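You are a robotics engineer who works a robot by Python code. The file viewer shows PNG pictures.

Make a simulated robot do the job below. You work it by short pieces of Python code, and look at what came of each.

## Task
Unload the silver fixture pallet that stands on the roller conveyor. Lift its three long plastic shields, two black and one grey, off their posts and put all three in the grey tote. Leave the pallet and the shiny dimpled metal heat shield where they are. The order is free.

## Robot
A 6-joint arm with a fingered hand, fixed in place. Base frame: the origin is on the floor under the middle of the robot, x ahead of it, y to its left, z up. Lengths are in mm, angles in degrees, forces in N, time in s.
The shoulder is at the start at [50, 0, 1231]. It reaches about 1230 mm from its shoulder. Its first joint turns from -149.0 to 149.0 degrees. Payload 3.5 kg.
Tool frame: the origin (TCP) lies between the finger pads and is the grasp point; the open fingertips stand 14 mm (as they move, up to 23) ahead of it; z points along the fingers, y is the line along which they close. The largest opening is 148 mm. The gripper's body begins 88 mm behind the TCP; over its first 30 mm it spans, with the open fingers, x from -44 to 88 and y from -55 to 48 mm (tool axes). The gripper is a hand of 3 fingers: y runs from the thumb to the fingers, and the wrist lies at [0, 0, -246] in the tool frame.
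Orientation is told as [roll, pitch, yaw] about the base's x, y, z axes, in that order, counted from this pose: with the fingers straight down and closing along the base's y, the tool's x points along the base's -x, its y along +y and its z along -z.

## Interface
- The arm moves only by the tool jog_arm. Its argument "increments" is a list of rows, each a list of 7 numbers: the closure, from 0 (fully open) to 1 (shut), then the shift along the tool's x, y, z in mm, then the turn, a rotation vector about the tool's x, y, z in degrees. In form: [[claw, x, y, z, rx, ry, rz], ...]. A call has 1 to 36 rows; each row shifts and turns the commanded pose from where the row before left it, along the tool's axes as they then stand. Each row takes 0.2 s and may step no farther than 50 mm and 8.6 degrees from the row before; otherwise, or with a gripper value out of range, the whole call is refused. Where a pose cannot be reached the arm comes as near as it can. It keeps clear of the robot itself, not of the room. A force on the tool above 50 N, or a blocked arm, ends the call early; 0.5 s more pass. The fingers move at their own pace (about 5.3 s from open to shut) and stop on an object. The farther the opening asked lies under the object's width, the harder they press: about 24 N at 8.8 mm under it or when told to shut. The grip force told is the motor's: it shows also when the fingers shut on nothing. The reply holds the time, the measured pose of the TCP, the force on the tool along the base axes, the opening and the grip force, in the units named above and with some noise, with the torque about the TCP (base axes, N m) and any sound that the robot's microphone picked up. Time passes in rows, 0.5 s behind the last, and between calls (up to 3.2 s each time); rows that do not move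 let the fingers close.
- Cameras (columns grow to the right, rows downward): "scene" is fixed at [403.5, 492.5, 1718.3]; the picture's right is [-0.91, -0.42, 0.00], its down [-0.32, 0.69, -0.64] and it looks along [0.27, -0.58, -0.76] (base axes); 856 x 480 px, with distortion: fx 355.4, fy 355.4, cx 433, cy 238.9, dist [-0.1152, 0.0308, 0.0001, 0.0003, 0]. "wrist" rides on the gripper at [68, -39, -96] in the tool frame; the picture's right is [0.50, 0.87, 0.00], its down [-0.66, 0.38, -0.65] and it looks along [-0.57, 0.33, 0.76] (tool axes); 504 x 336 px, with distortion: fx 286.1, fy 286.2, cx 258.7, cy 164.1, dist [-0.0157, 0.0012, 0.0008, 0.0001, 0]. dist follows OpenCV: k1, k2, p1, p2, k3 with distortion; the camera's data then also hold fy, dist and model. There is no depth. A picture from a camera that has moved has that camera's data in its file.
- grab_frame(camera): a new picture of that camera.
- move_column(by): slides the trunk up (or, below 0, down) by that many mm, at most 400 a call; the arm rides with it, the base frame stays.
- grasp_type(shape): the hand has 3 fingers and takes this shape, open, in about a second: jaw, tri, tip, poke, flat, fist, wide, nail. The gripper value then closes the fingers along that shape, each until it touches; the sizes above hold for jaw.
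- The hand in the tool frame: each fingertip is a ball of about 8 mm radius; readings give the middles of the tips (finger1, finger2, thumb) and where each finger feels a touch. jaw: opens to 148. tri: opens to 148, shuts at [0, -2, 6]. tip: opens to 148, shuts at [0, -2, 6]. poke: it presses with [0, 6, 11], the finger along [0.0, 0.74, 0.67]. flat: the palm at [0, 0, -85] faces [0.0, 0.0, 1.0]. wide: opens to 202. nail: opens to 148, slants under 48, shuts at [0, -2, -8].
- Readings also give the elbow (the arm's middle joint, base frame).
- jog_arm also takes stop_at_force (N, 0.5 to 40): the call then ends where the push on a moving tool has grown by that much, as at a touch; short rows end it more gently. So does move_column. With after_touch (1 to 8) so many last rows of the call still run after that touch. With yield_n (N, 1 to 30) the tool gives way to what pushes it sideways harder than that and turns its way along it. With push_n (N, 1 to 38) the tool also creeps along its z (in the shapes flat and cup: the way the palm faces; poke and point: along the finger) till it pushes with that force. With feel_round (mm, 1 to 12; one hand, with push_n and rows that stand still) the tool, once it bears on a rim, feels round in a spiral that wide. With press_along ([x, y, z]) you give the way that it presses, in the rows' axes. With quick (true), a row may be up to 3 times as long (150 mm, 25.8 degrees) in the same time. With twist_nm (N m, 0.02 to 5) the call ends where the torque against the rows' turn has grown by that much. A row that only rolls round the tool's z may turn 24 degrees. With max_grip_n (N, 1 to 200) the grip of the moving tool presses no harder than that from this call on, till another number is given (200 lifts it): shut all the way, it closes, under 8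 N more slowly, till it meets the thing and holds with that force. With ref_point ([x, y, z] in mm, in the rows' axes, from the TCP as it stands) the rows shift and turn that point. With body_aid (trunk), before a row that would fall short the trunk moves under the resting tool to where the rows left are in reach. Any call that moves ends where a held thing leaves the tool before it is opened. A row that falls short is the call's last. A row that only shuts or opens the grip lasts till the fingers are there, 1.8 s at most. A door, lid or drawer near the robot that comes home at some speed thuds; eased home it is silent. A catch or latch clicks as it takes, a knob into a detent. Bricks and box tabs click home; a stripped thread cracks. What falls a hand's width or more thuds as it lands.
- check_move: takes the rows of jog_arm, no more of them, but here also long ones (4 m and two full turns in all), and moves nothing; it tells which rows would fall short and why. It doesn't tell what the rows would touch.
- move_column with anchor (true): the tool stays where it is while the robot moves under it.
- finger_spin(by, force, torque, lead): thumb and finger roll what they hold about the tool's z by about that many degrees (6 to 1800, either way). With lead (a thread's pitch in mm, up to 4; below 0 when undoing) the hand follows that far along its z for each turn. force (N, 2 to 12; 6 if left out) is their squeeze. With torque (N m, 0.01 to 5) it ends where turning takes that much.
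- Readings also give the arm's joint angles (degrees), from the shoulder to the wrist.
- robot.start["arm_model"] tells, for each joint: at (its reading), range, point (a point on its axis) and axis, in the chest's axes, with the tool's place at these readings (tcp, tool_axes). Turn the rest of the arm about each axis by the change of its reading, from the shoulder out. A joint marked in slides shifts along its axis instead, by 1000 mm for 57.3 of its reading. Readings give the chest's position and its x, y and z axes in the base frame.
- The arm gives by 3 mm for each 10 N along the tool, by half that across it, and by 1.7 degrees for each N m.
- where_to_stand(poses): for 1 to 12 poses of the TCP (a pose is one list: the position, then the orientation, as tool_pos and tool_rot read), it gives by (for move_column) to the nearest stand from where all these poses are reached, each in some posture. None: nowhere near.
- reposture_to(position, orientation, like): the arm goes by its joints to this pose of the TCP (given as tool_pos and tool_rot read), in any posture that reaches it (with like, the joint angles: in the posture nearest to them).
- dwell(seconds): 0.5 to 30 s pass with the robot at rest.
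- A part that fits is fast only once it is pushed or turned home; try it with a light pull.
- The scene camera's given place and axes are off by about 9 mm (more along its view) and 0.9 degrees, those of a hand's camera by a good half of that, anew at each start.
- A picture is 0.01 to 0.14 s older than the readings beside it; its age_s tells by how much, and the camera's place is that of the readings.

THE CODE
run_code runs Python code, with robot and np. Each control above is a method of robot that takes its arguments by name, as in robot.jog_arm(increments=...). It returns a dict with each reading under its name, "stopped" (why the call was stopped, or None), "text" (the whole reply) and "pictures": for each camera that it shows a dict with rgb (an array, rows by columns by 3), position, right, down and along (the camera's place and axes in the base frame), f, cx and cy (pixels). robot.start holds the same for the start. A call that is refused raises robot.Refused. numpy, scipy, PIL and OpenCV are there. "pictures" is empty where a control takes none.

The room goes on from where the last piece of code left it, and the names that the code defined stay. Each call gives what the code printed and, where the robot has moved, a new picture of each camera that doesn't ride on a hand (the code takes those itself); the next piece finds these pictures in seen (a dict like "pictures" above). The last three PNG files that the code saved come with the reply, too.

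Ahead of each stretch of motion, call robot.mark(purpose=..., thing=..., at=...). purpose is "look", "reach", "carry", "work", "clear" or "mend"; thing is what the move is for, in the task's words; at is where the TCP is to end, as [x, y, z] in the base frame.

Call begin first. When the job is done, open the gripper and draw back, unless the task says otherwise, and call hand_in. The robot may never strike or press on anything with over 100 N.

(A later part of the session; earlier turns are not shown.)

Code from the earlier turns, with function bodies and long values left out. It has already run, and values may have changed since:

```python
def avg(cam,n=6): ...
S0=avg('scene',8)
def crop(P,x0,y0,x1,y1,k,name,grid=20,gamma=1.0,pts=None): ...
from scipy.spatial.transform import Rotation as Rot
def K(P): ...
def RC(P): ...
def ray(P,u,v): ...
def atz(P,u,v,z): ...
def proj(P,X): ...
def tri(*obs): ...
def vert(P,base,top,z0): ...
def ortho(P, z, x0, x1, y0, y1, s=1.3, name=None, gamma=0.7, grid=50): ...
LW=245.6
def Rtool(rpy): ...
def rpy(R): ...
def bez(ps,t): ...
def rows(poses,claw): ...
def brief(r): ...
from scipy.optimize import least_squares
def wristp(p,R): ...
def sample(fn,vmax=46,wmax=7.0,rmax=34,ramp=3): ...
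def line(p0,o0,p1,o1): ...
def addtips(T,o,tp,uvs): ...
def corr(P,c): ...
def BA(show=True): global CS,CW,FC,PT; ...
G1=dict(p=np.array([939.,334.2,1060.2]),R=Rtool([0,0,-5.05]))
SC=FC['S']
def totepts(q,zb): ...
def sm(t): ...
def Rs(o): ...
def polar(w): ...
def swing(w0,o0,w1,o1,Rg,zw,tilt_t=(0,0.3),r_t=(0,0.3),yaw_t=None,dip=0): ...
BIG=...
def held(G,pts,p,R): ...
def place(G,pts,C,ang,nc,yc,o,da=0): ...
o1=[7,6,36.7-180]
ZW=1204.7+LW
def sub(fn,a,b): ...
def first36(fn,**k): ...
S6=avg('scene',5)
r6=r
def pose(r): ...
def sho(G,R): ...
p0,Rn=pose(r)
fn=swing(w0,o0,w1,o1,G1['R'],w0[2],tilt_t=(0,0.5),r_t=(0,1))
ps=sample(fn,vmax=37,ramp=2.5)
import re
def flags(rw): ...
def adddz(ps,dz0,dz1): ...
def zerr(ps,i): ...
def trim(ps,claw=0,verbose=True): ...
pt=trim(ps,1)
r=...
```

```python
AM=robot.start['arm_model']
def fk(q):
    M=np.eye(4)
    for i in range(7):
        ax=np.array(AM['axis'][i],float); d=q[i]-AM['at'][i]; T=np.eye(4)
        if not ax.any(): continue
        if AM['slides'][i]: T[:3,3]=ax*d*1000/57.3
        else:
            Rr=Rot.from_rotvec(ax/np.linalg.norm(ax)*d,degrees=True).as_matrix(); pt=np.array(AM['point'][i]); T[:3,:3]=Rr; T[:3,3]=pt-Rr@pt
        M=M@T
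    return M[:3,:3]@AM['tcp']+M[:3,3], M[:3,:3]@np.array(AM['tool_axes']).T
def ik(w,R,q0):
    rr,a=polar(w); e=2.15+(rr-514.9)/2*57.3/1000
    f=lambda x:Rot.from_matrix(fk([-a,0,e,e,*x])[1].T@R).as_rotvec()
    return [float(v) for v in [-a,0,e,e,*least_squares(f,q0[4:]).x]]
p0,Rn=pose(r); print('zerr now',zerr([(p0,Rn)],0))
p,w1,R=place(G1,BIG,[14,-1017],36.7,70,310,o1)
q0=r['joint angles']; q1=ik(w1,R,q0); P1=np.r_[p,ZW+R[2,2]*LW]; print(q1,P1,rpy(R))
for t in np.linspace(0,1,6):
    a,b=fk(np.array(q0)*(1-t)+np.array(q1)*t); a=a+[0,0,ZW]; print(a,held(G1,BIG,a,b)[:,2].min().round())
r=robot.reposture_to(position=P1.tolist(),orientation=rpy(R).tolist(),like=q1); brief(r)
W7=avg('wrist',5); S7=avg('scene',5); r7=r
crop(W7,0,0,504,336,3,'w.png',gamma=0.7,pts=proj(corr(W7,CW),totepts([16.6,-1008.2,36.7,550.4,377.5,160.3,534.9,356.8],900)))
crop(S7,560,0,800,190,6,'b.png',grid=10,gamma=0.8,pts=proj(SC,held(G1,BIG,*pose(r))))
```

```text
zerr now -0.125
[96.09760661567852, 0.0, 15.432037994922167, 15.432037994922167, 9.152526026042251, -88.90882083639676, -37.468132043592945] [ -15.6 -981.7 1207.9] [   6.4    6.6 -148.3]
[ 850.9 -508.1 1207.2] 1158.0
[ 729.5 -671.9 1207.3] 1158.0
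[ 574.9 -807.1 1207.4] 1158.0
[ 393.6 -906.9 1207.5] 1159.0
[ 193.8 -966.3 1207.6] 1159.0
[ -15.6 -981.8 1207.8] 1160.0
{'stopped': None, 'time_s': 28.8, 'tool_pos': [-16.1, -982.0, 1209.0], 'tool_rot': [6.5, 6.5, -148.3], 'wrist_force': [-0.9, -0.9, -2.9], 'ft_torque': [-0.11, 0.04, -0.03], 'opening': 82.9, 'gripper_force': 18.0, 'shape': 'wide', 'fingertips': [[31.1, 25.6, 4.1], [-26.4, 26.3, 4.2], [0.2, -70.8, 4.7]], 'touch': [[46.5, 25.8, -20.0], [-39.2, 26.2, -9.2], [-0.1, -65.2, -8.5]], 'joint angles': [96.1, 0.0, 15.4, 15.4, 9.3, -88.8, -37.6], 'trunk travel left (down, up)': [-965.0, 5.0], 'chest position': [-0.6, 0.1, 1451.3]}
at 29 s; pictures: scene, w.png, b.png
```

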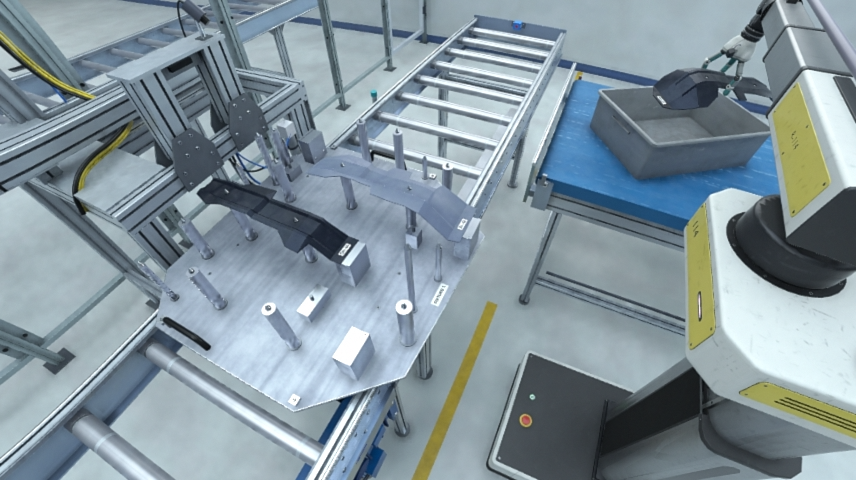

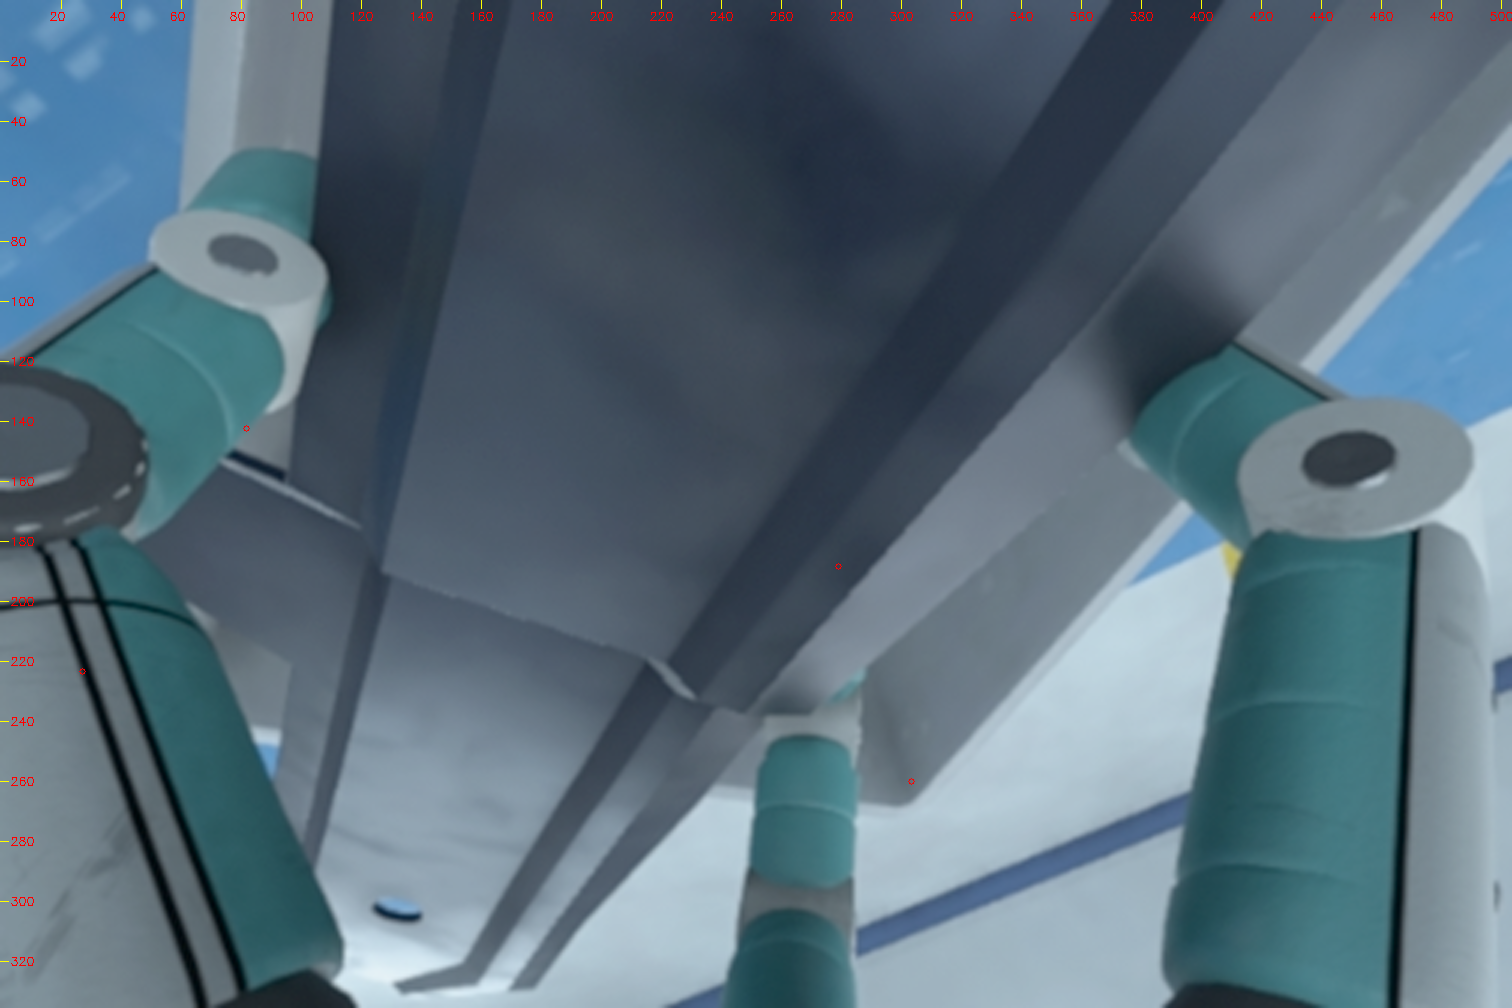

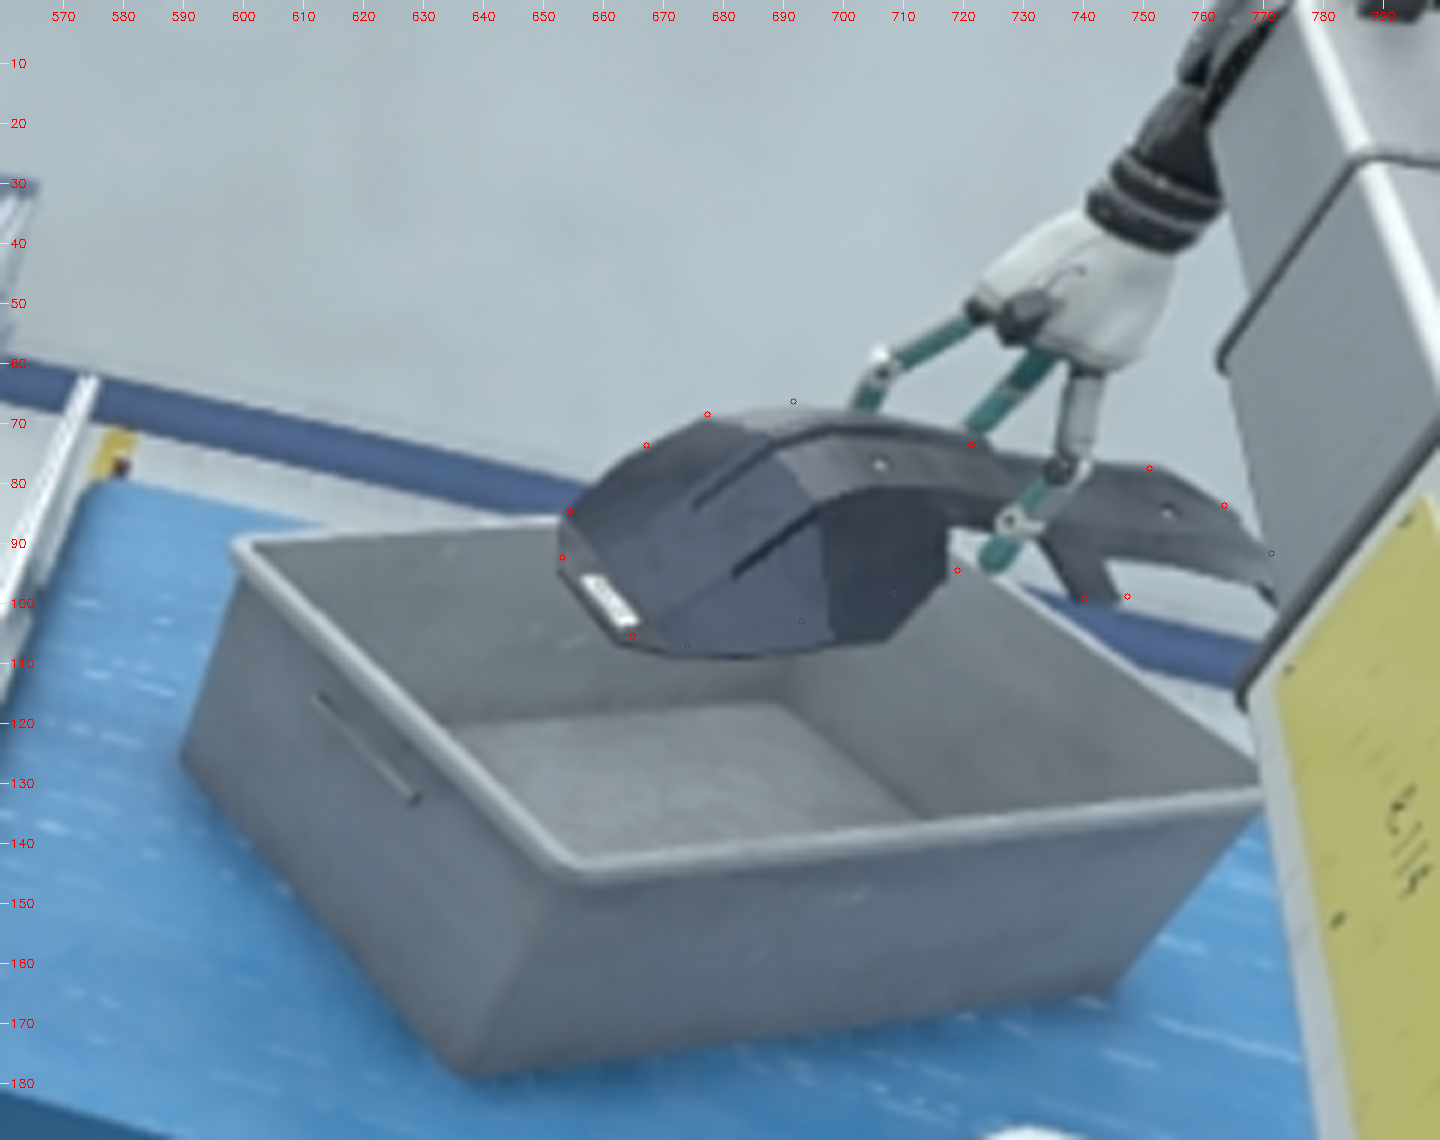

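```python
addtips(r7['tool_pos'],r7['tool_rot'],r7['fingertips'],[None,None,(725.0,92.2)])
addtips(r7['tool_pos'],r7['tool_rot'],r7['fingertips'],[None,None,(725.0,92.2)])
BA(show=['tab1','bigendR','spike']); SC=FC['S']; W7c=corr(W7,CW)
def tframe(q):
    A=np.array([np.cos(np.radians(q[2])),np.sin(np.radians(q[2])),0]); return np.array([q[0],q[1],0]),A,np.array([-A[1],A[0],0])
SG=[(1,-1),(1,1),(-1,1),(-1,-1)]
def rect(q,kind):
    c,A,N=tframe(q); L,Wd,zt,rw_,l,w,zb=q[3:]
    a,b,z={'o':(L/2,Wd/2,zt),'i':(L/2-rw_,Wd/2-rw_,zt),'b':(l/2,w/2,zb),'f':(l/2-3,w/2-3,zb+4)}[kind]
    return np.array([c+A*a*i+N*b*j+[0,0,z] for i,j in SG])
SIDE={'+a':(0,1),'+n':(1,2),'-a':(2,3),'-n':(3,0)}
LN=[(W7c,'o','+n',[(63.3,0),(60,68)]),(W7c,'o','-n',[(503,53),(440,125),(395,171),(377,193),(310,263)]),(W7c,'o','-a',[(88,247),(240,262),(290,268)]),
    (W7c,'i','+n',[(80,0),(78,50)]),(W7c,'i','-a',[(88,242)]),
    (SC,'o','-n',[(601.5,88.5),(705.5,83.1)]),(SC,'o','-a',[(708.5,84),(775,128)]),(SC,'i','+n',[(657,142.6),(770,129.5)]),(SC,'i','+a',[(602.5,90.5),(655,141.5)]),
    (SC,'b','+a',[(589.8,126.3),(635,177.5)]),(SC,'b','+n',[(639,179.3),(744,165.5)]),(SC,'f','-n',[(635,120),(689,116.6)]),(SC,'f','-a',[(690,117),(714,136)])]
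def tres(q):
    out=[]
    for P,kind,side,uvs in LN:
        X=rect(q,kind)[list(SIDE[side])]; n=np.cross(X[0]-P['position'],X[1]-P['position']); n/=np.linalg.norm(n)
        out+=[ray(P,*uv)[1]@n*P['f'] for uv in uvs]
    return np.array(out)
so=least_squares(tres,[16,-1008,36.7,550,380,1060,12,530,350,900],loss='soft_l1'); TQ=so.x; print(TQ,so.fun.round(1))
def intote(X):
    c,A,N=tframe(TQ); X=np.atleast_2d(X)-c; return np.c_[X@A,X@N,X[:,2]]
print(intote(held(G1,BIG,*pose(r7))),intote(r7['tool_pos']))
crop(S0,570,60,800,190,6,'a.png',grid=10,pts=proj(SC,np.vstack([rect(TQ,k) for k in 'oibf'])))
```

```text
CS [1.1, -8.5, -0.76, -0.35, 0.64, 0.37] CW [-0.28, 0.67, -5.1, -0.17, 0.27, -0.1] cost 19.4
tab1 [ 981.9  234.6 1046.8] [0.1, 0.2, 0.1, 0.0]
bigendR [691.5 250.4 999.3] [0.3, 0.2]
spike [ 635.4  101.2 1174.3] [0.6, 0.1]
[    4.3 -1053.7    36.6   569.2   396.6  1048.4    10.9   552.    375.6
   881. ] [ 0.6 -0.3  1.1  1.6 -0.9  0.1 -2.7  0.8 -1.7 -1.5  0.6 -1.3  0.9 -0.2
 -0.9 -0.3  0.8 -0.  -0.6 -0.   0.4 -0.  -0.3 -0.   0.6  0.1 -1.   0.1
  0.6]
[[ 279.   146.6 1163.7]
 [ 278.3   75.2 1172.5]
 [ 243.9   32.6 1176.2]
 [ 196.5   18.8 1207.5]
 [ 168.3   23.5 1227.2]
 [ 129.6   40.7 1241.4]
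 [ -14.3   48.7 1213.3]
 [-168.8   50.4 1190.9]
 [-221.5   72.1 1174.7]
 [-220.8  116.4 1166.2]
 [ -53.9  162.2 1174.8]
 [ -14.1  166.3 1178.5]
 [  87.3  159.8 1198.9]
 [ 146.7  176.3 1198. ]
 [ 198.5  174.  1183.4]
 [ 245.2  153.6 1160.4]] [[  26.3   69.8 1209. ]]
at 29 s; pictures: a.png
```

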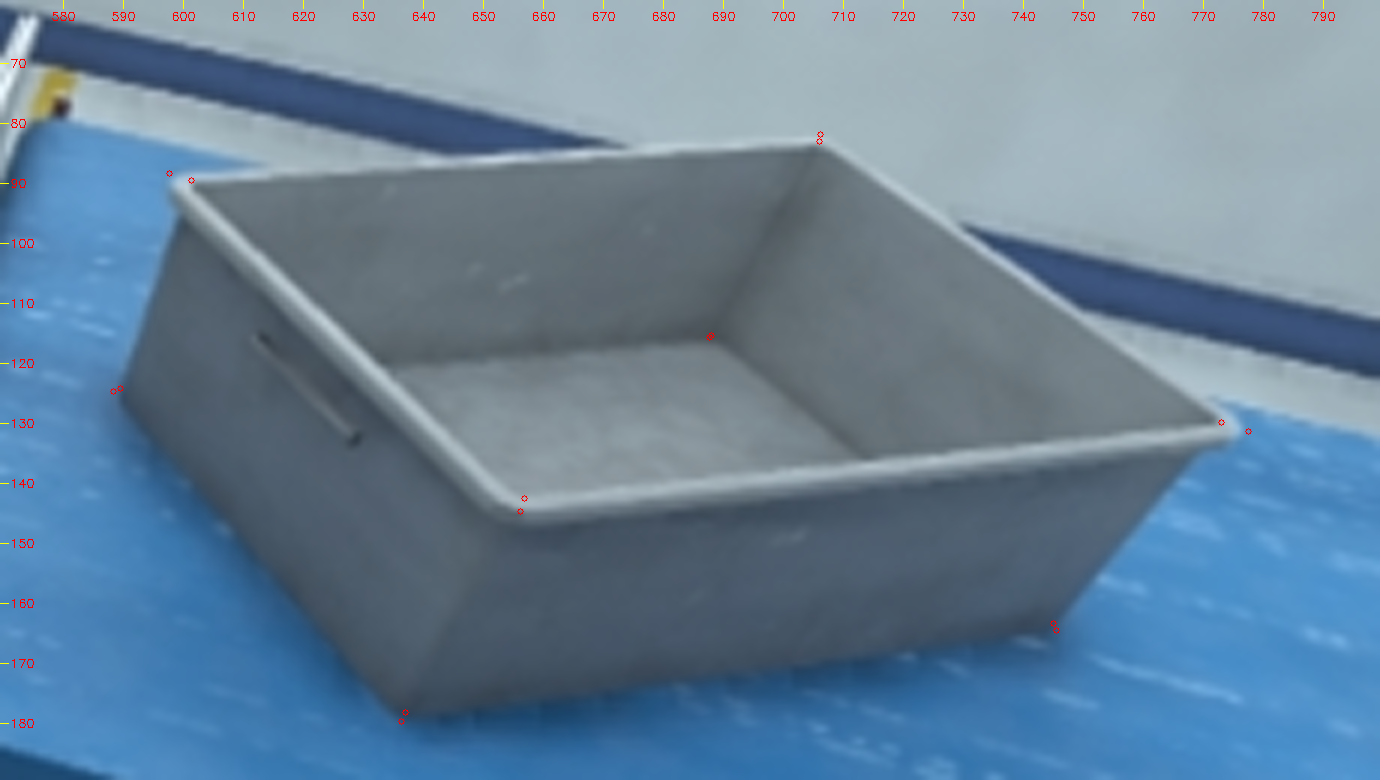

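```python
o1=[10,4.3,TQ[2]-180]
p,w1,R=place(G1,BIG,TQ[:2],TQ[2],80,310,o1); q1=ik(w1,R,r['joint angles']); P1=np.r_[p,ZW+0.6+R[2,2]*LW]
print(polar(w1),q1); h=intote(held(G1,BIG,P1,R)); print(h.min(0),h.max(0),P1)
zend=P1[2]-(h[:,2].min()-885); print(zend)
robot.mark(purpose='carry',thing='wide black plastic shield',at=[float(p[0]),float(p[1]),float(zend)])
r=robot.reposture_to(position=P1.tolist(),orientation=rpy(R).tolist(),like=q1); brief(r)
r=robot.move_column(by=-100); brief(r)
W8=avg('wrist',5); S8=avg('scene',5); r8=r
def edges(k,n=30):
    X=rect(TQ,k); return np.vstack([np.linspace(X[i],X[(i+1)%4],n) for i in range(4)])
def vis(P,X): return proj(P,X[((X-P['position'])@P['along'])/np.linalg.norm(X-P['position'],axis=1)>0.6])
crop(W8,0,0,504,336,3,'w.png',gamma=0.9,pts=vis(corr(W8,CW),edges('i')))
crop(S8,560,20,800,190,6,'b.png',grid=10,gamma=0.8,pts=proj(SC,held(G1,BIG,*pose(r))))
```

```text
(np.float64(993.4119899738591), np.float64(-96.96103082613018)) [96.96103082613018, 0.0, 15.859368512751065, 15.859368512751065, 10.004350008590226, -85.6884264518336, -38.47127916411666]
[-250.3    3.7 1150.8] [ 250.3  161.  1240.6] [  -30.4 -1009.5  1209.7]
943.9402129256389
{'stopped': None, 'time_s': 29.8, 'tool_pos': [-30.9, -1008.3, 1209.7], 'tool_rot': [9.7, 5.1, -148.4], 'wrist_force': [-0.7, 0.4, -2.4], 'ft_torque': [-0.13, 0.01, 0.01], 'opening': 82.9, 'gripper_force': 18.2, 'shape': 'wide', 'fingertips': [[29.5, 25.5, 3.8], [-26.4, 26.3, 4.2], [0.2, -70.8, 4.7]], 'touch': [[46.4, 25.9, -19.5], [-39.5, 26.4, -9.2], [-1.0, -64.9, -7.7]], 'joint angles': [97.0, 0.0, 15.8, 15.8, 10.1, -85.5, -38.6], 'trunk travel left (down, up)': [-965.0, 5.0], 'chest position': [-0.6, 0.2, 1451.3]}
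{'stopped': None, 'time_s': 31.5, 'tool_pos': [-29.9, -1009.8, 1108.8], 'tool_rot': [9.7, 4.9, -148.4], 'wrist_force': [0.1, -0.4, -2.4], 'ft_torque': [-0.16, 0.12, 0.02], 'opening': 82.1, 'gripper_force': 17.7, 'shape': 'wide', 'fingertips': [[28.9, 27.0, 4.2], [-26.2, 25.7, 4.3], [-0.3, -69.8, 4.2]], 'touch': [[44.7, 27.0, -18.6], [-40.9, 27.4, -10.9], [-0.2, -64.8, -7.6]], 'joint angles': [96.9, 0.0, 15.8, 15.8, 9.8, -85.4, -38.6], 'trunk travel left (down, up)': [-865.0, 105.0], 'chest position': [0.0, -0.9, 1351.7]}
at 32 s; pictures: scene, w.png, b.png
```

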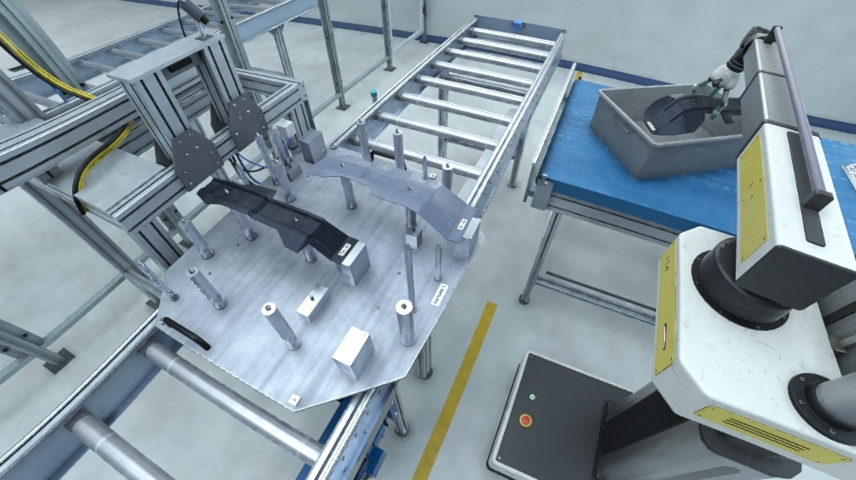

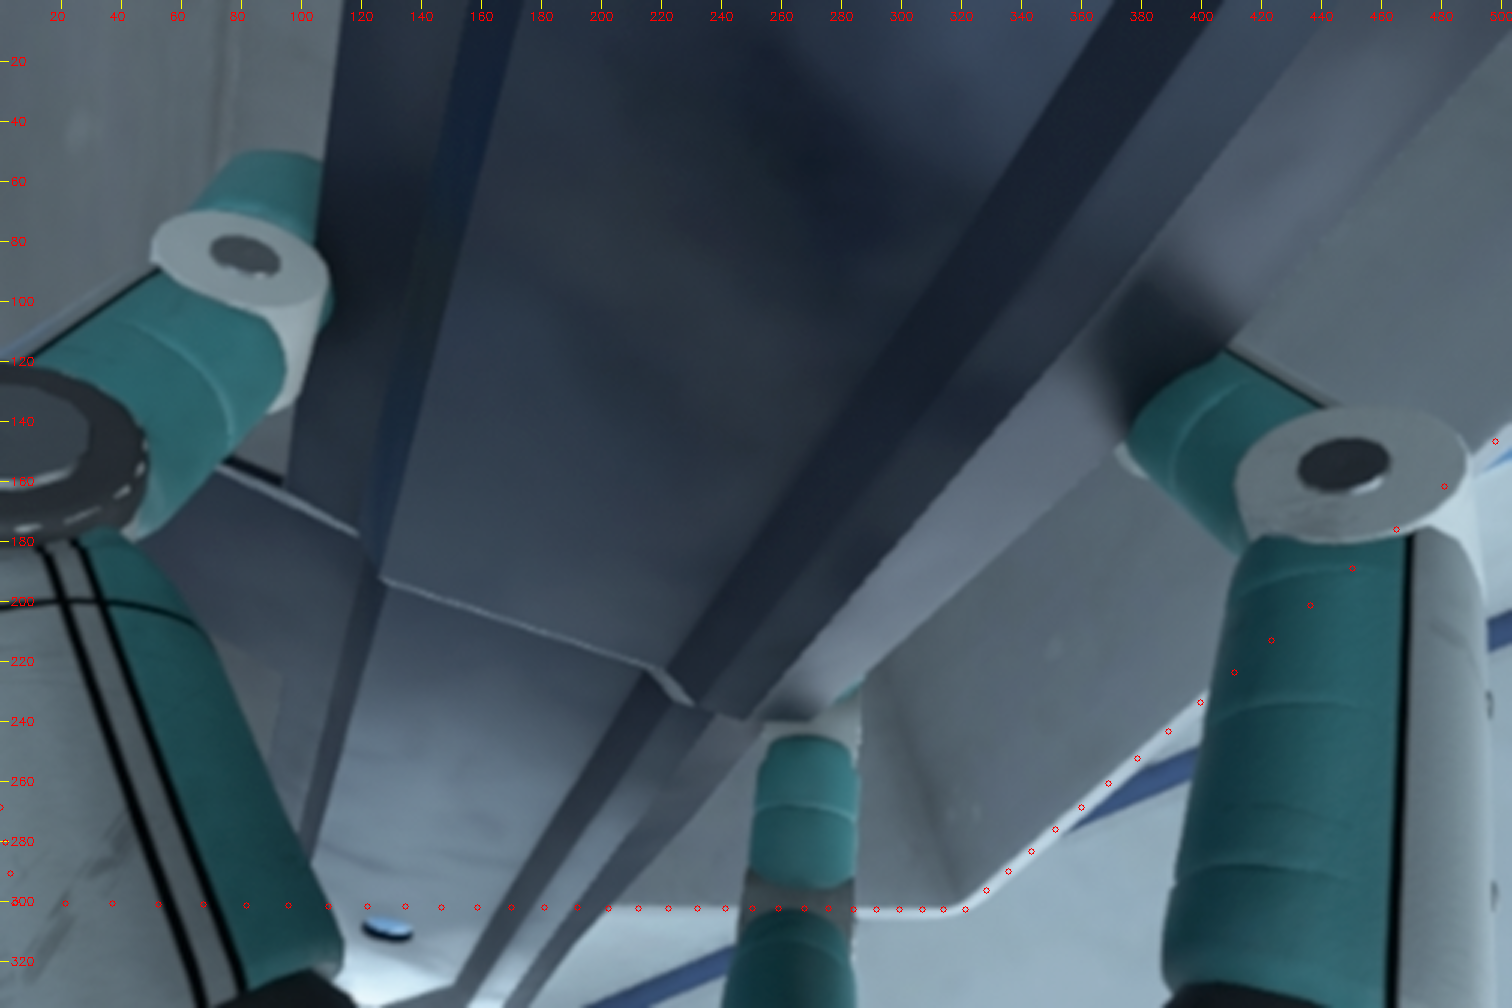

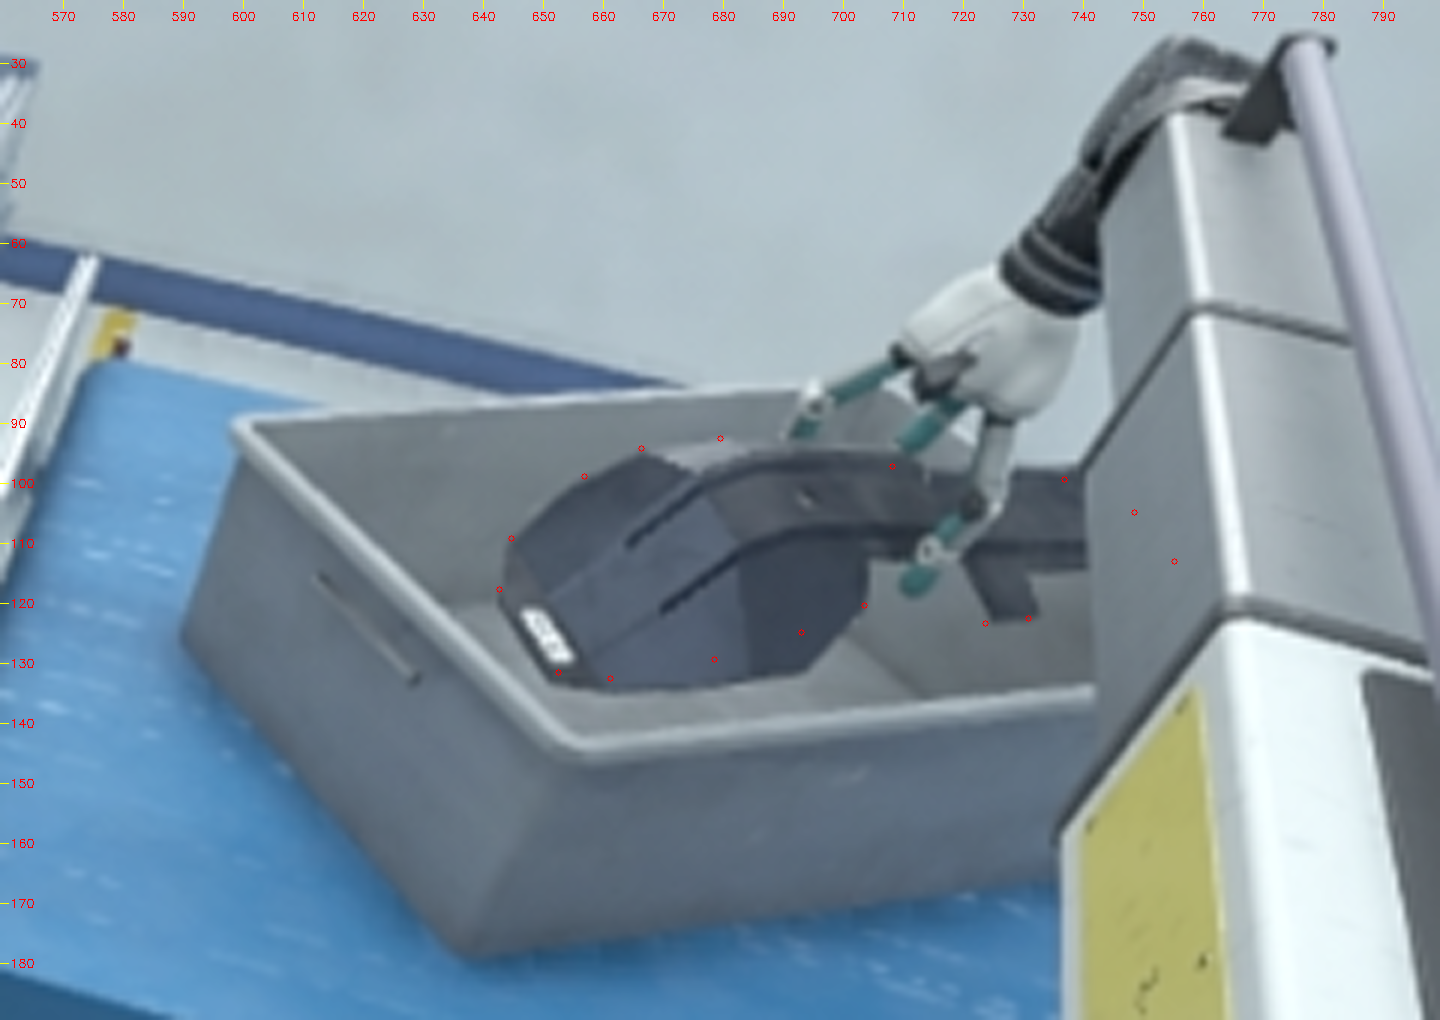

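```python
r=robot.move_column(by=-130); brief(r)
r=robot.move_column(by=-50,stop_at_force=3); brief(r)
W9=avg('wrist',4); S9=avg('scene',4)
crop(W9,0,0,504,336,2.5,'w.png',gamma=0.7,pts=vis(corr(W9,CW),np.vstack([edges('i'),edges('f')])))
crop(S9,560,40,800,190,6,'b.png',grid=10,gamma=0.8)
```

```text
{'stopped': None, 'time_s': 33.6, 'tool_pos': [-30.6, -1008.0, 980.6], 'tool_rot': [8.5, 5.3, -148.6], 'wrist_force': [0.4, -4.6, 27.5], 'ft_torque': [0.7, 0.75, 0.23], 'opening': 76.6, 'gripper_force': 4.7, 'shape': 'wide', 'fingertips': [[26.0, 28.6, 3.5], [-25.8, 25.2, 3.7], [-0.6, -57.2, 5.2]], 'touch': [[41.7, 29.4, -17.8], [-48.9, 28.3, -40.3], [-0.8, -61.0, -49.7]], 'joint angles': [96.8, 0.0, 16.0, 16.0, 9.4, -86.7, -38.1], 'trunk travel left (down, up)': [-735.0, 235.0], 'chest position': [1.6, 2.1, 1222.0]}
{'stopped': 'the force on the tool changed by as much as was asked; the commanded pose is now the measured one', 'time_s': 34.6, 'tool_pos': [-27.9, -1006.0, 978.7], 'tool_rot': [8.0, 5.6, -148.2], 'wrist_force': [0.7, -0.8, 9.5], 'ft_torque': [0.27, 0.31, 0.15], 'opening': 94.3, 'gripper_force': 5.3, 'shape': 'wide', 'fingertips': [[41.7, 32.6, 6.2], [-41.2, 29.1, 6.2], [0.5, -66.5, 6.1]], 'touch': [[51.4, 30.3, -12.6], [-54.5, 28.3, -42.4], [-1.2, -60.0, -51.2]], 'joint angles': [96.8, 0.0, 16.0, 16.0, 9.4, -87.3, -38.4], 'trunk travel left (down, up)': [-735.0, 235.0], 'chest position': [-0.5, 1.0, 1219.7]}
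at 35 s; pictures: scene, w.png, b.png
```

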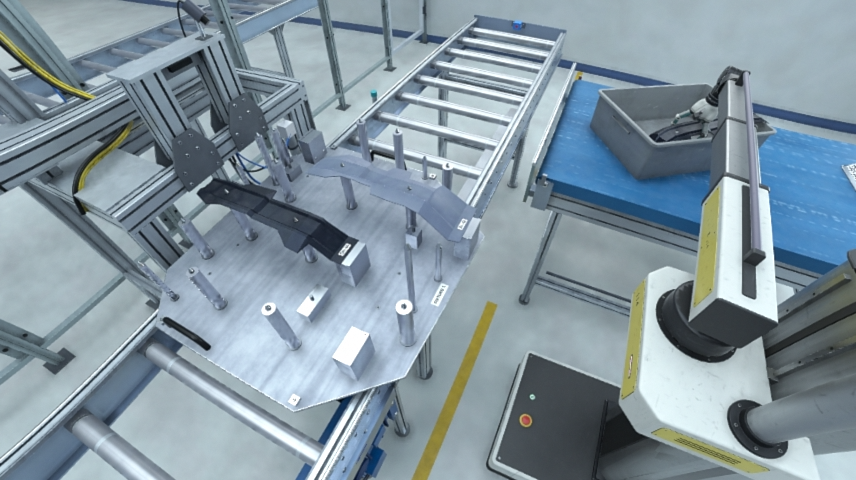

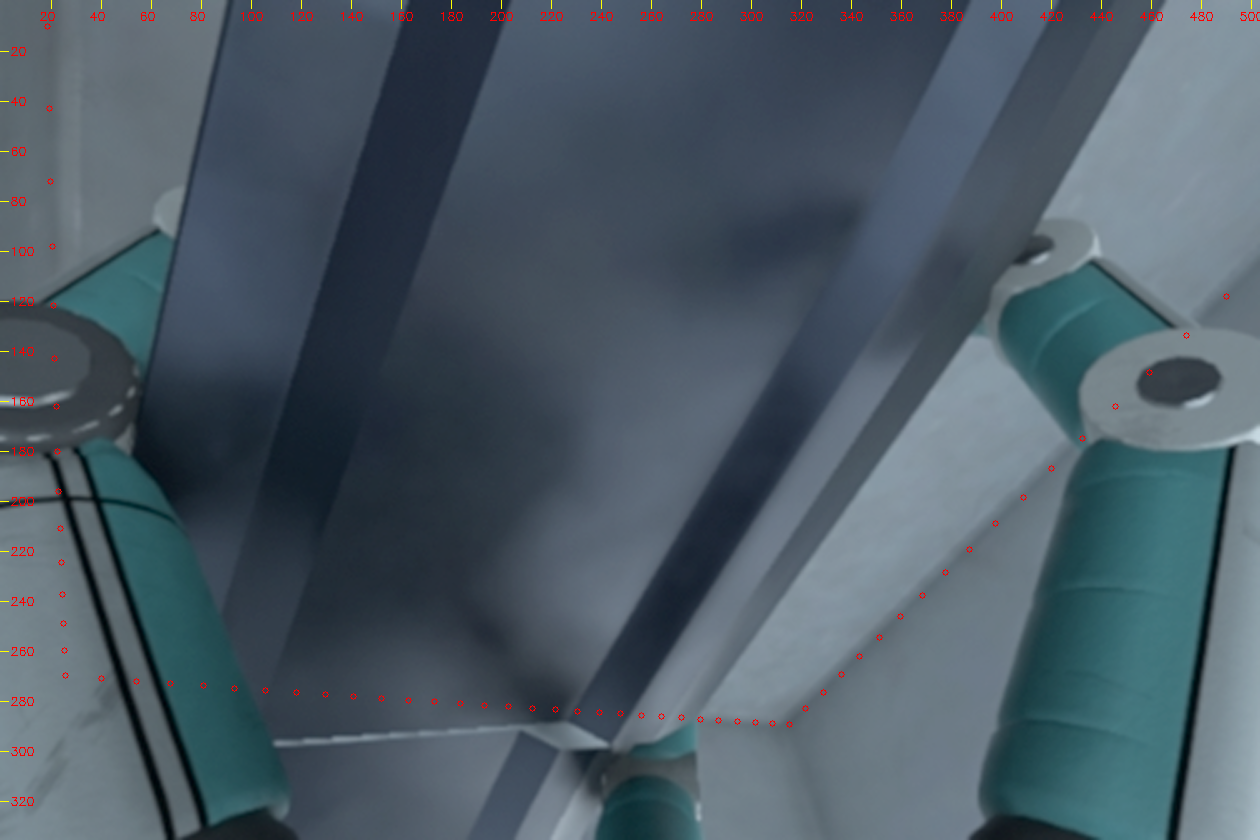

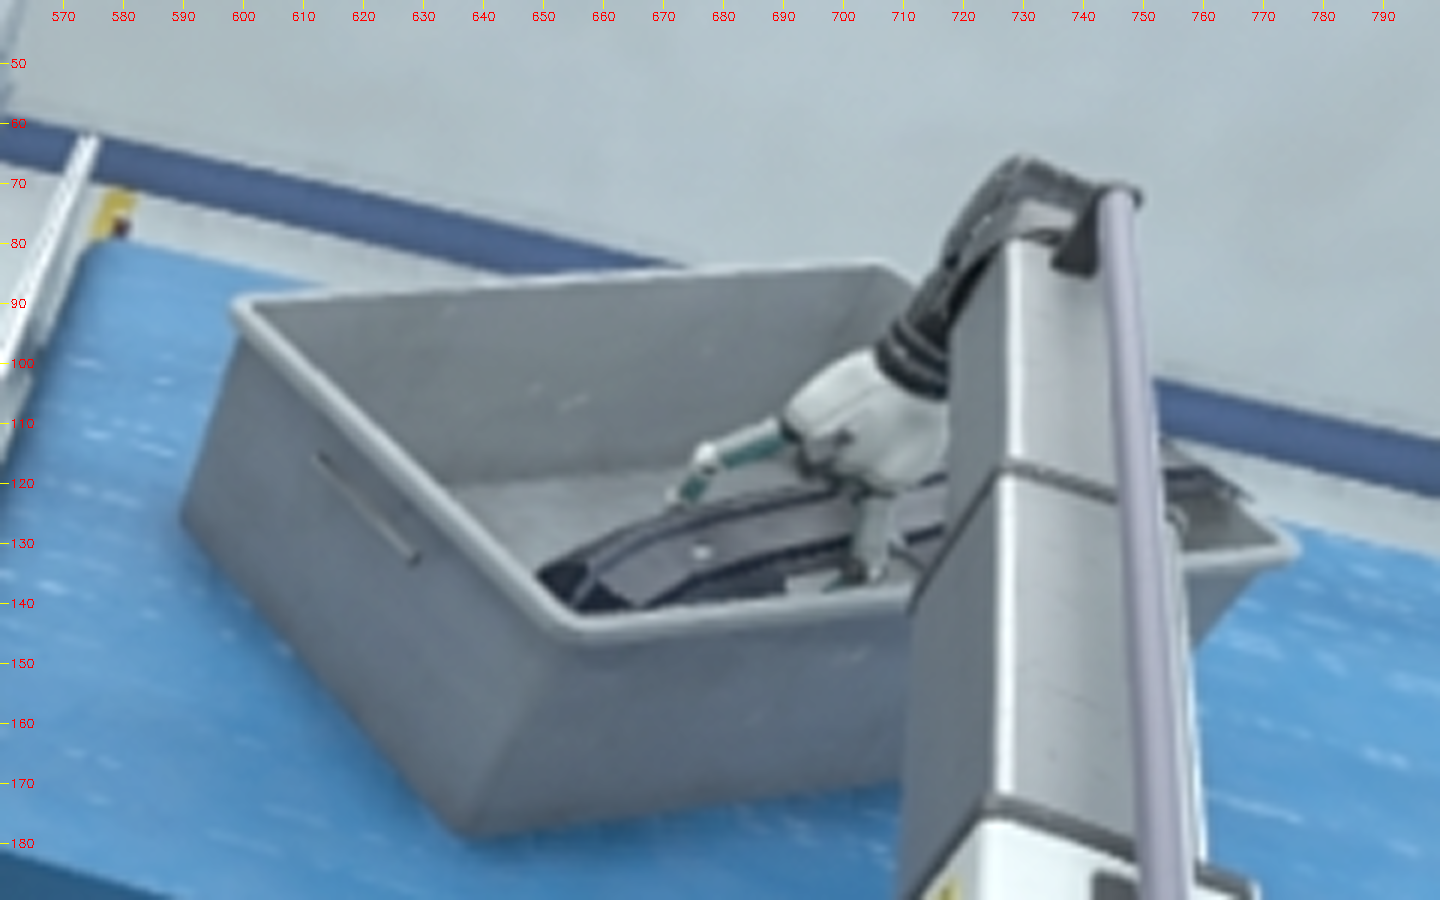

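```python
r9=r; S9=avg('scene',12); W9=avg('wrist',8)
crop(S9,735,95,790,145,18,'a.png',grid=5,gamma=0.7)
crop(S7,715,62,785,115,16,'b.png',grid=5,gamma=0.7,pts=proj(SC,held(G1,BIG,*pose(r7))))
crop(S9,635,100,730,155,14,'c.png',grid=5,gamma=0.7)
```

```text
at 35 s; pictures: a.png, b.png, c.png
```

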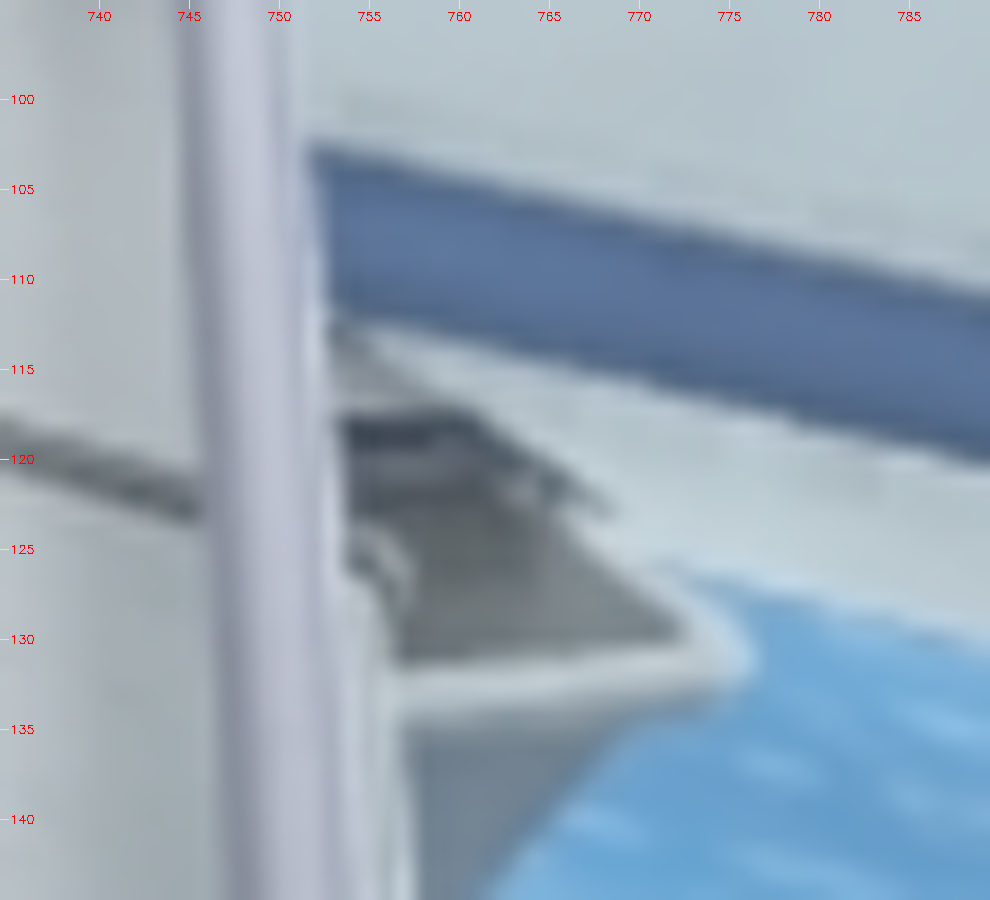

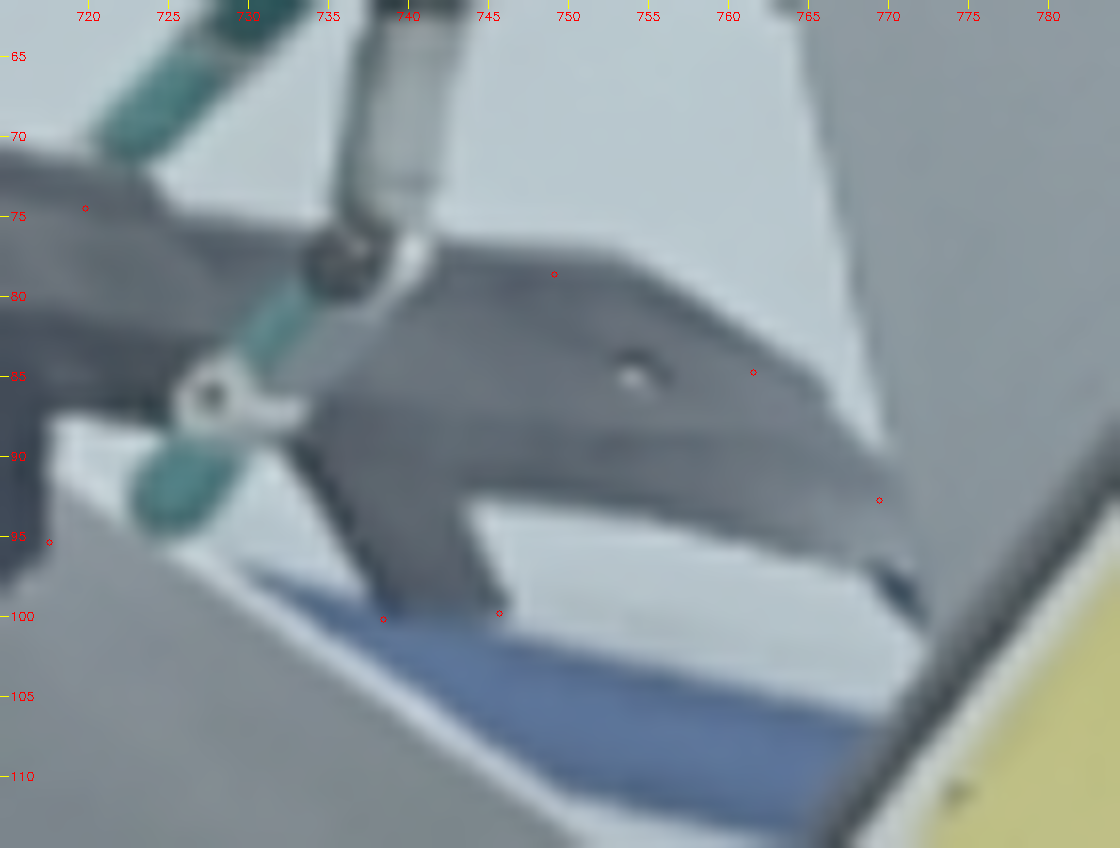

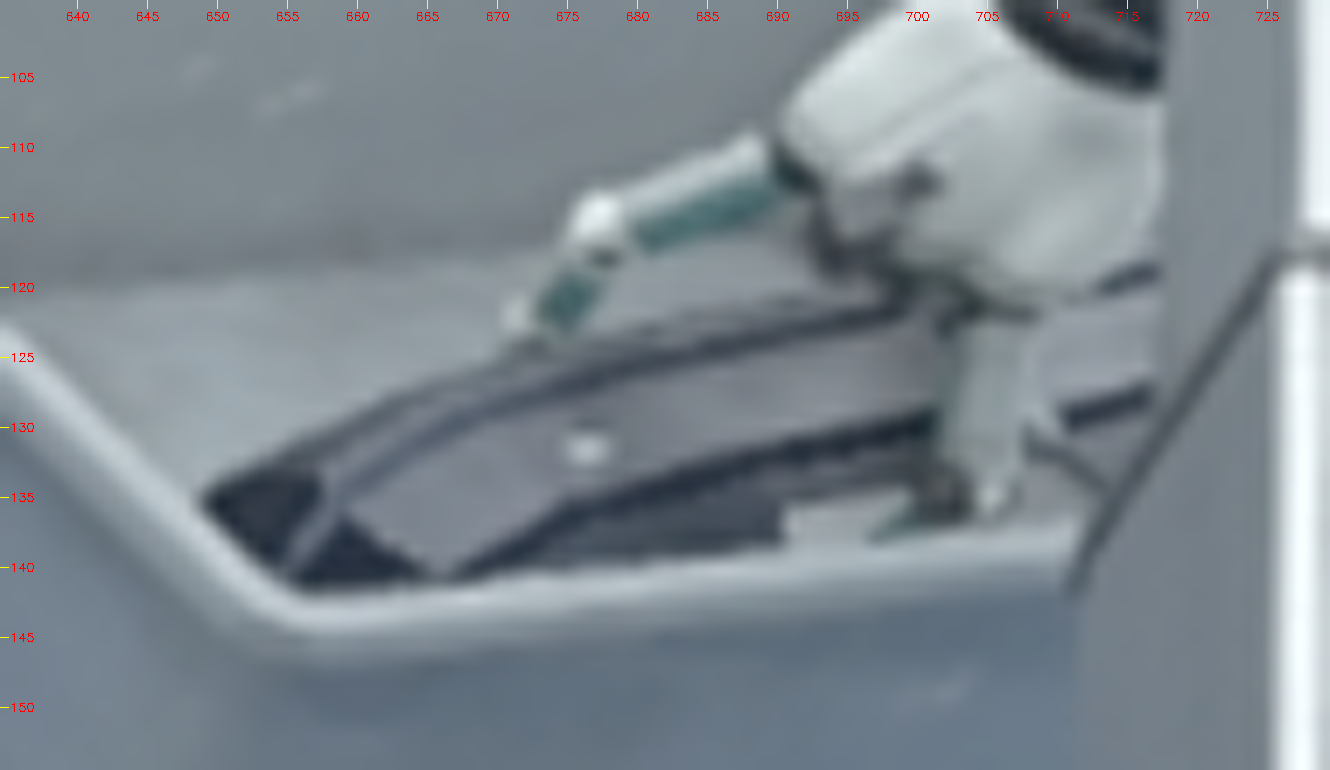

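```python
print('posts',vert(SC,(294.5,344.5),(268.5,308.5),903),vert(SC,(219.5,302),(192.5,272),903))
print('crease',tri((SC,303,309.7),(FC['W2'],239,7),(FC['W1'],276.5,279)),tri((SC,287.5,328.5),(FC['W2'],297,43),(FC['W1'],302,286.5)))
print('step',tri((FC['W2'],199,202),(FC['W3'],232,100)),tri((FC['W2'],206,209),(FC['W3'],239,107)))
def toG(G,P,r):
    p,R=pose(r); M=G['R']@R.T; Q=dict(P); Q['position']=G['p']+M@(P['position']-p)
    for k in ('right','down','along'): Q[k]=M@P[k]
    return Q
def aty(P,u,v,y): o,d=ray(P,u,v); return o+d*(y-o[1])/d[1]
Q7=toG(G1,SC,r7)
for n,uv,y in [('hole1',(706.3,77),310),('hole2',(754.5,84.6),310.5),('tab1',(738.5,100.5),235),('tab2',(746.3,99.7),239),('farL',(753,77.3),353),('farL2',(765.7,85.2),326),('farR',(768,97),272),('tip',(772.3,101.7),275),('tip',(772.3,101.7),283),('nearR',(662.5,107),250),('nearL',(652.5,94),322)]:
    print(n,aty(Q7,*uv,y))
for uv in [(768.7,123.2),(761,117),(763,122),(764,120.5)]:
    print(uv,[intote(atz(SC,*uv,z))[0] for z in (1040,1048,1058,1068)])
print(intote(r9['tool_pos']),intote(np.array(r9['tool_pos'])+np.array(r9['touch'])@pose(r9)[1].T))
```

```text
posts (array([854.5, 312.2, 903. ]), array([ 854.1,  311.3, 1083.9])) (array([1119.5,  306.9,  903. ]), array([1119.6,  307.5, 1046.7]))
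crease (array([ 793.5,  280.7, 1074.4]), [2.4, 2.5, 0.3]) (array([ 795.9,  326.1, 1072.2]), [0.7, 0.8, 0.5])
step (array([ 968.7,  330.3, 1075.5]), [1.1, 1.1]) (array([ 968.2,  337.2, 1081.7]), [0.1, 0.1])
hole1 [ 860.5  310.  1078.9]
hole2 [1118.2  310.5 1062.6]
tab1 [ 983.5  235.  1044.8]
tab2 [1024.2  239.  1046.7]
farL [1148.2  353.  1066.2]
farL2 [1205.1  326.  1053.7]
farR [1179.3  272.  1039.8]
tip [1232.8  275.  1019. ]
tip [1248.1  283.  1013.7]
nearR [688.6 250.  996.7]
nearL [696.4 322.  996. ]
(768.7, 123.2) [array([-316.7,  132.9, 1040. ]), array([-298.5,  143. , 1048. ]), array([-275.7,  155.7, 1058. ]), array([-253. ,  168.3, 1068. ])]
(761, 117) [array([-322.7,   88. , 1040. ]), array([-304.4,   98.6, 1048. ]), array([-281.6,  111.9, 1058. ]), array([-258.8,  125.2, 1068. ])]
(763, 122) [array([-298.4,  121.5, 1040. ]), array([-280.4,  131.8, 1048. ]), array([-257.9,  144.6, 1058. ]), array([-235.5,  157.4, 1068. ])]
(764, 120.5) [array([-313. ,  112.7, 1040. ]), array([-294.9,  123. , 1048. ]), array([-272.2,  136. , 1058. ]), array([-249.5,  148.9, 1068. ])]
[[  2.5  57.5 978.7]] [[  49.5   25.2 1000.3]
 [ -57.9   40.3 1019.1]
 [   2.7  124.3 1020.7]]
at 35 s; pictures: none, as the robot has not moved
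```

```python
W9c=corr(W9,CW)
MP={'hole1':(857,311,1079),'hole2':(1112,310.5,1059),'crR':(794,281,1073),'crL':(796,326,1072),'notch':(889.4,270.6,1070),'stepB':(968.7,330.3,1075.5),'stepT':(968.2,337.2,1081.7),'L2':(796.3,381.2,1057.8)}
ob=[(SC,'hole1',(676.4,131.6),1),(SC,'crR',(666,140.5),1),(SC,'crL',(659,136),1),(SC,'notch',(690.3,135.7),1),(W9c,'stepB',(226,288.5),.3),(W9c,'stepT',(244,299),.3),(SC,'L2',(651.5,133),.5)]
c0=np.array([939,320,1065.])
def xf(x,X): return (np.array(X,float)-c0)@Rs(x[3:6]).T+x[:3]
tp=np.array(r9['tool_pos'])+np.array(r9['touch'])@pose(r9)[1].T
def dline(P,a,b): d=(b-a)/np.linalg.norm(b-a); v=P-a; return v-d*(v@d)
def f(x):
    out=[(proj(P,xf(x,MP[n]))[0]-uv)*w for P,n,uv,w in ob]
    out.append(dline(tp[2],*xf(x,[(889.4,270.6,1070),(969.4,271.3,1061.5)]))/3)
    out.append(dline(tp[0],*xf(x,[(833,366,1080),(969,357,1074)]))/4)
    out.append(dline(tp[1],*xf(x,[(979,356,1066),(1135,353,1060)]))/4)
    return np.concatenate(out)
so=least_squares(f,[-35,-1000,1020,-10,-10,-145]); X9=so.x; print(X9,so.fun.round(1))
def invcam(P,x):
    M=Rs(x[3:6]).T; Q=dict(P); Q['position']=c0+M@(P['position']-x[:3])
    for k in ('right','down','along'): Q[k]=M@P[k]
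    return Q
Q9=invcam(SC,X9)
for uv in [(768.7,123.2),(761,117),(753,117.3)]: print(uv,[aty(Q9,*uv,y) for y in (272,285,310,330)])
print(tri((Q9,768.7,123.2),(Q7,772.3,101.7)))
print(intote(xf(X9,BIG)))
crop(S9,620,80,790,165,9,'a.png',grid=10,gamma=0.7,pts=proj(SC,xf(X9,BIG)))
crop(S6,300,130,500,260,8,'b.png',grid=10,gamma=1.3)
crop(S6,180,160,380,290,8,'c.png',grid=10,gamma=0.6)
```

```text
[ -46.4 -994.9 1009.2  -11.4  -14.7 -146.5] [-0.1 -0.2 -0.3 -0.1  0.1 -0.3  0.2 -0.1 -0.3  0.3  1.   0.3 -0.4  0.1
  0.3 -0.1  1.   0.7 -0.9  0.5  0.8 -0.9  0.8]
(768.7, 123.2) [array([1227.6,  272. , 1022.8]), array([1242.3,  285. , 1013.2]), array([1270.6,  310. ,  994.8]), array([1293.3,  330. ,  980. ])]
(761, 117) [array([1183.4,  272. , 1061.4]), array([1197.6,  285. , 1052.3]), array([1224.9,  310. , 1034.7]), array([1246.7,  330. , 1020.7])]
(753, 117.3) [array([1147.9,  272. , 1070.4]), array([1161.7,  285. , 1061.4]), array([1188.2,  310. , 1044. ]), array([1209.4,  330. , 1030.1])]
(array([1231. ,  274.5, 1020.1]), [0.6, 0.6])
[[ 224.2  147.2  897.2]
 [ 216.8   76.9  883.4]
 [ 180.1   36.2  885.7]
 [ 143.9   13.7  925.7]
 [ 124.4   12.1  954.5]
 [  95.    24.4  985.7]
 [ -47.8   44.1 1013.4]
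 [-199.6   56.3 1048. ]
 [-251.3   83.1 1058.6]
 [-247.5  127.7 1064.4]
 [ -82.2  164.7 1027.9]
 [ -43.2  166.6 1018.5]
 [  57.6  151.7  999.2]
 [ 115.2  166.3  982.8]
 [ 158.7  168.   951.1]
 [ 192.3  155.5  908.2]]
at 35 s; pictures: a.png, b.png, c.png
```

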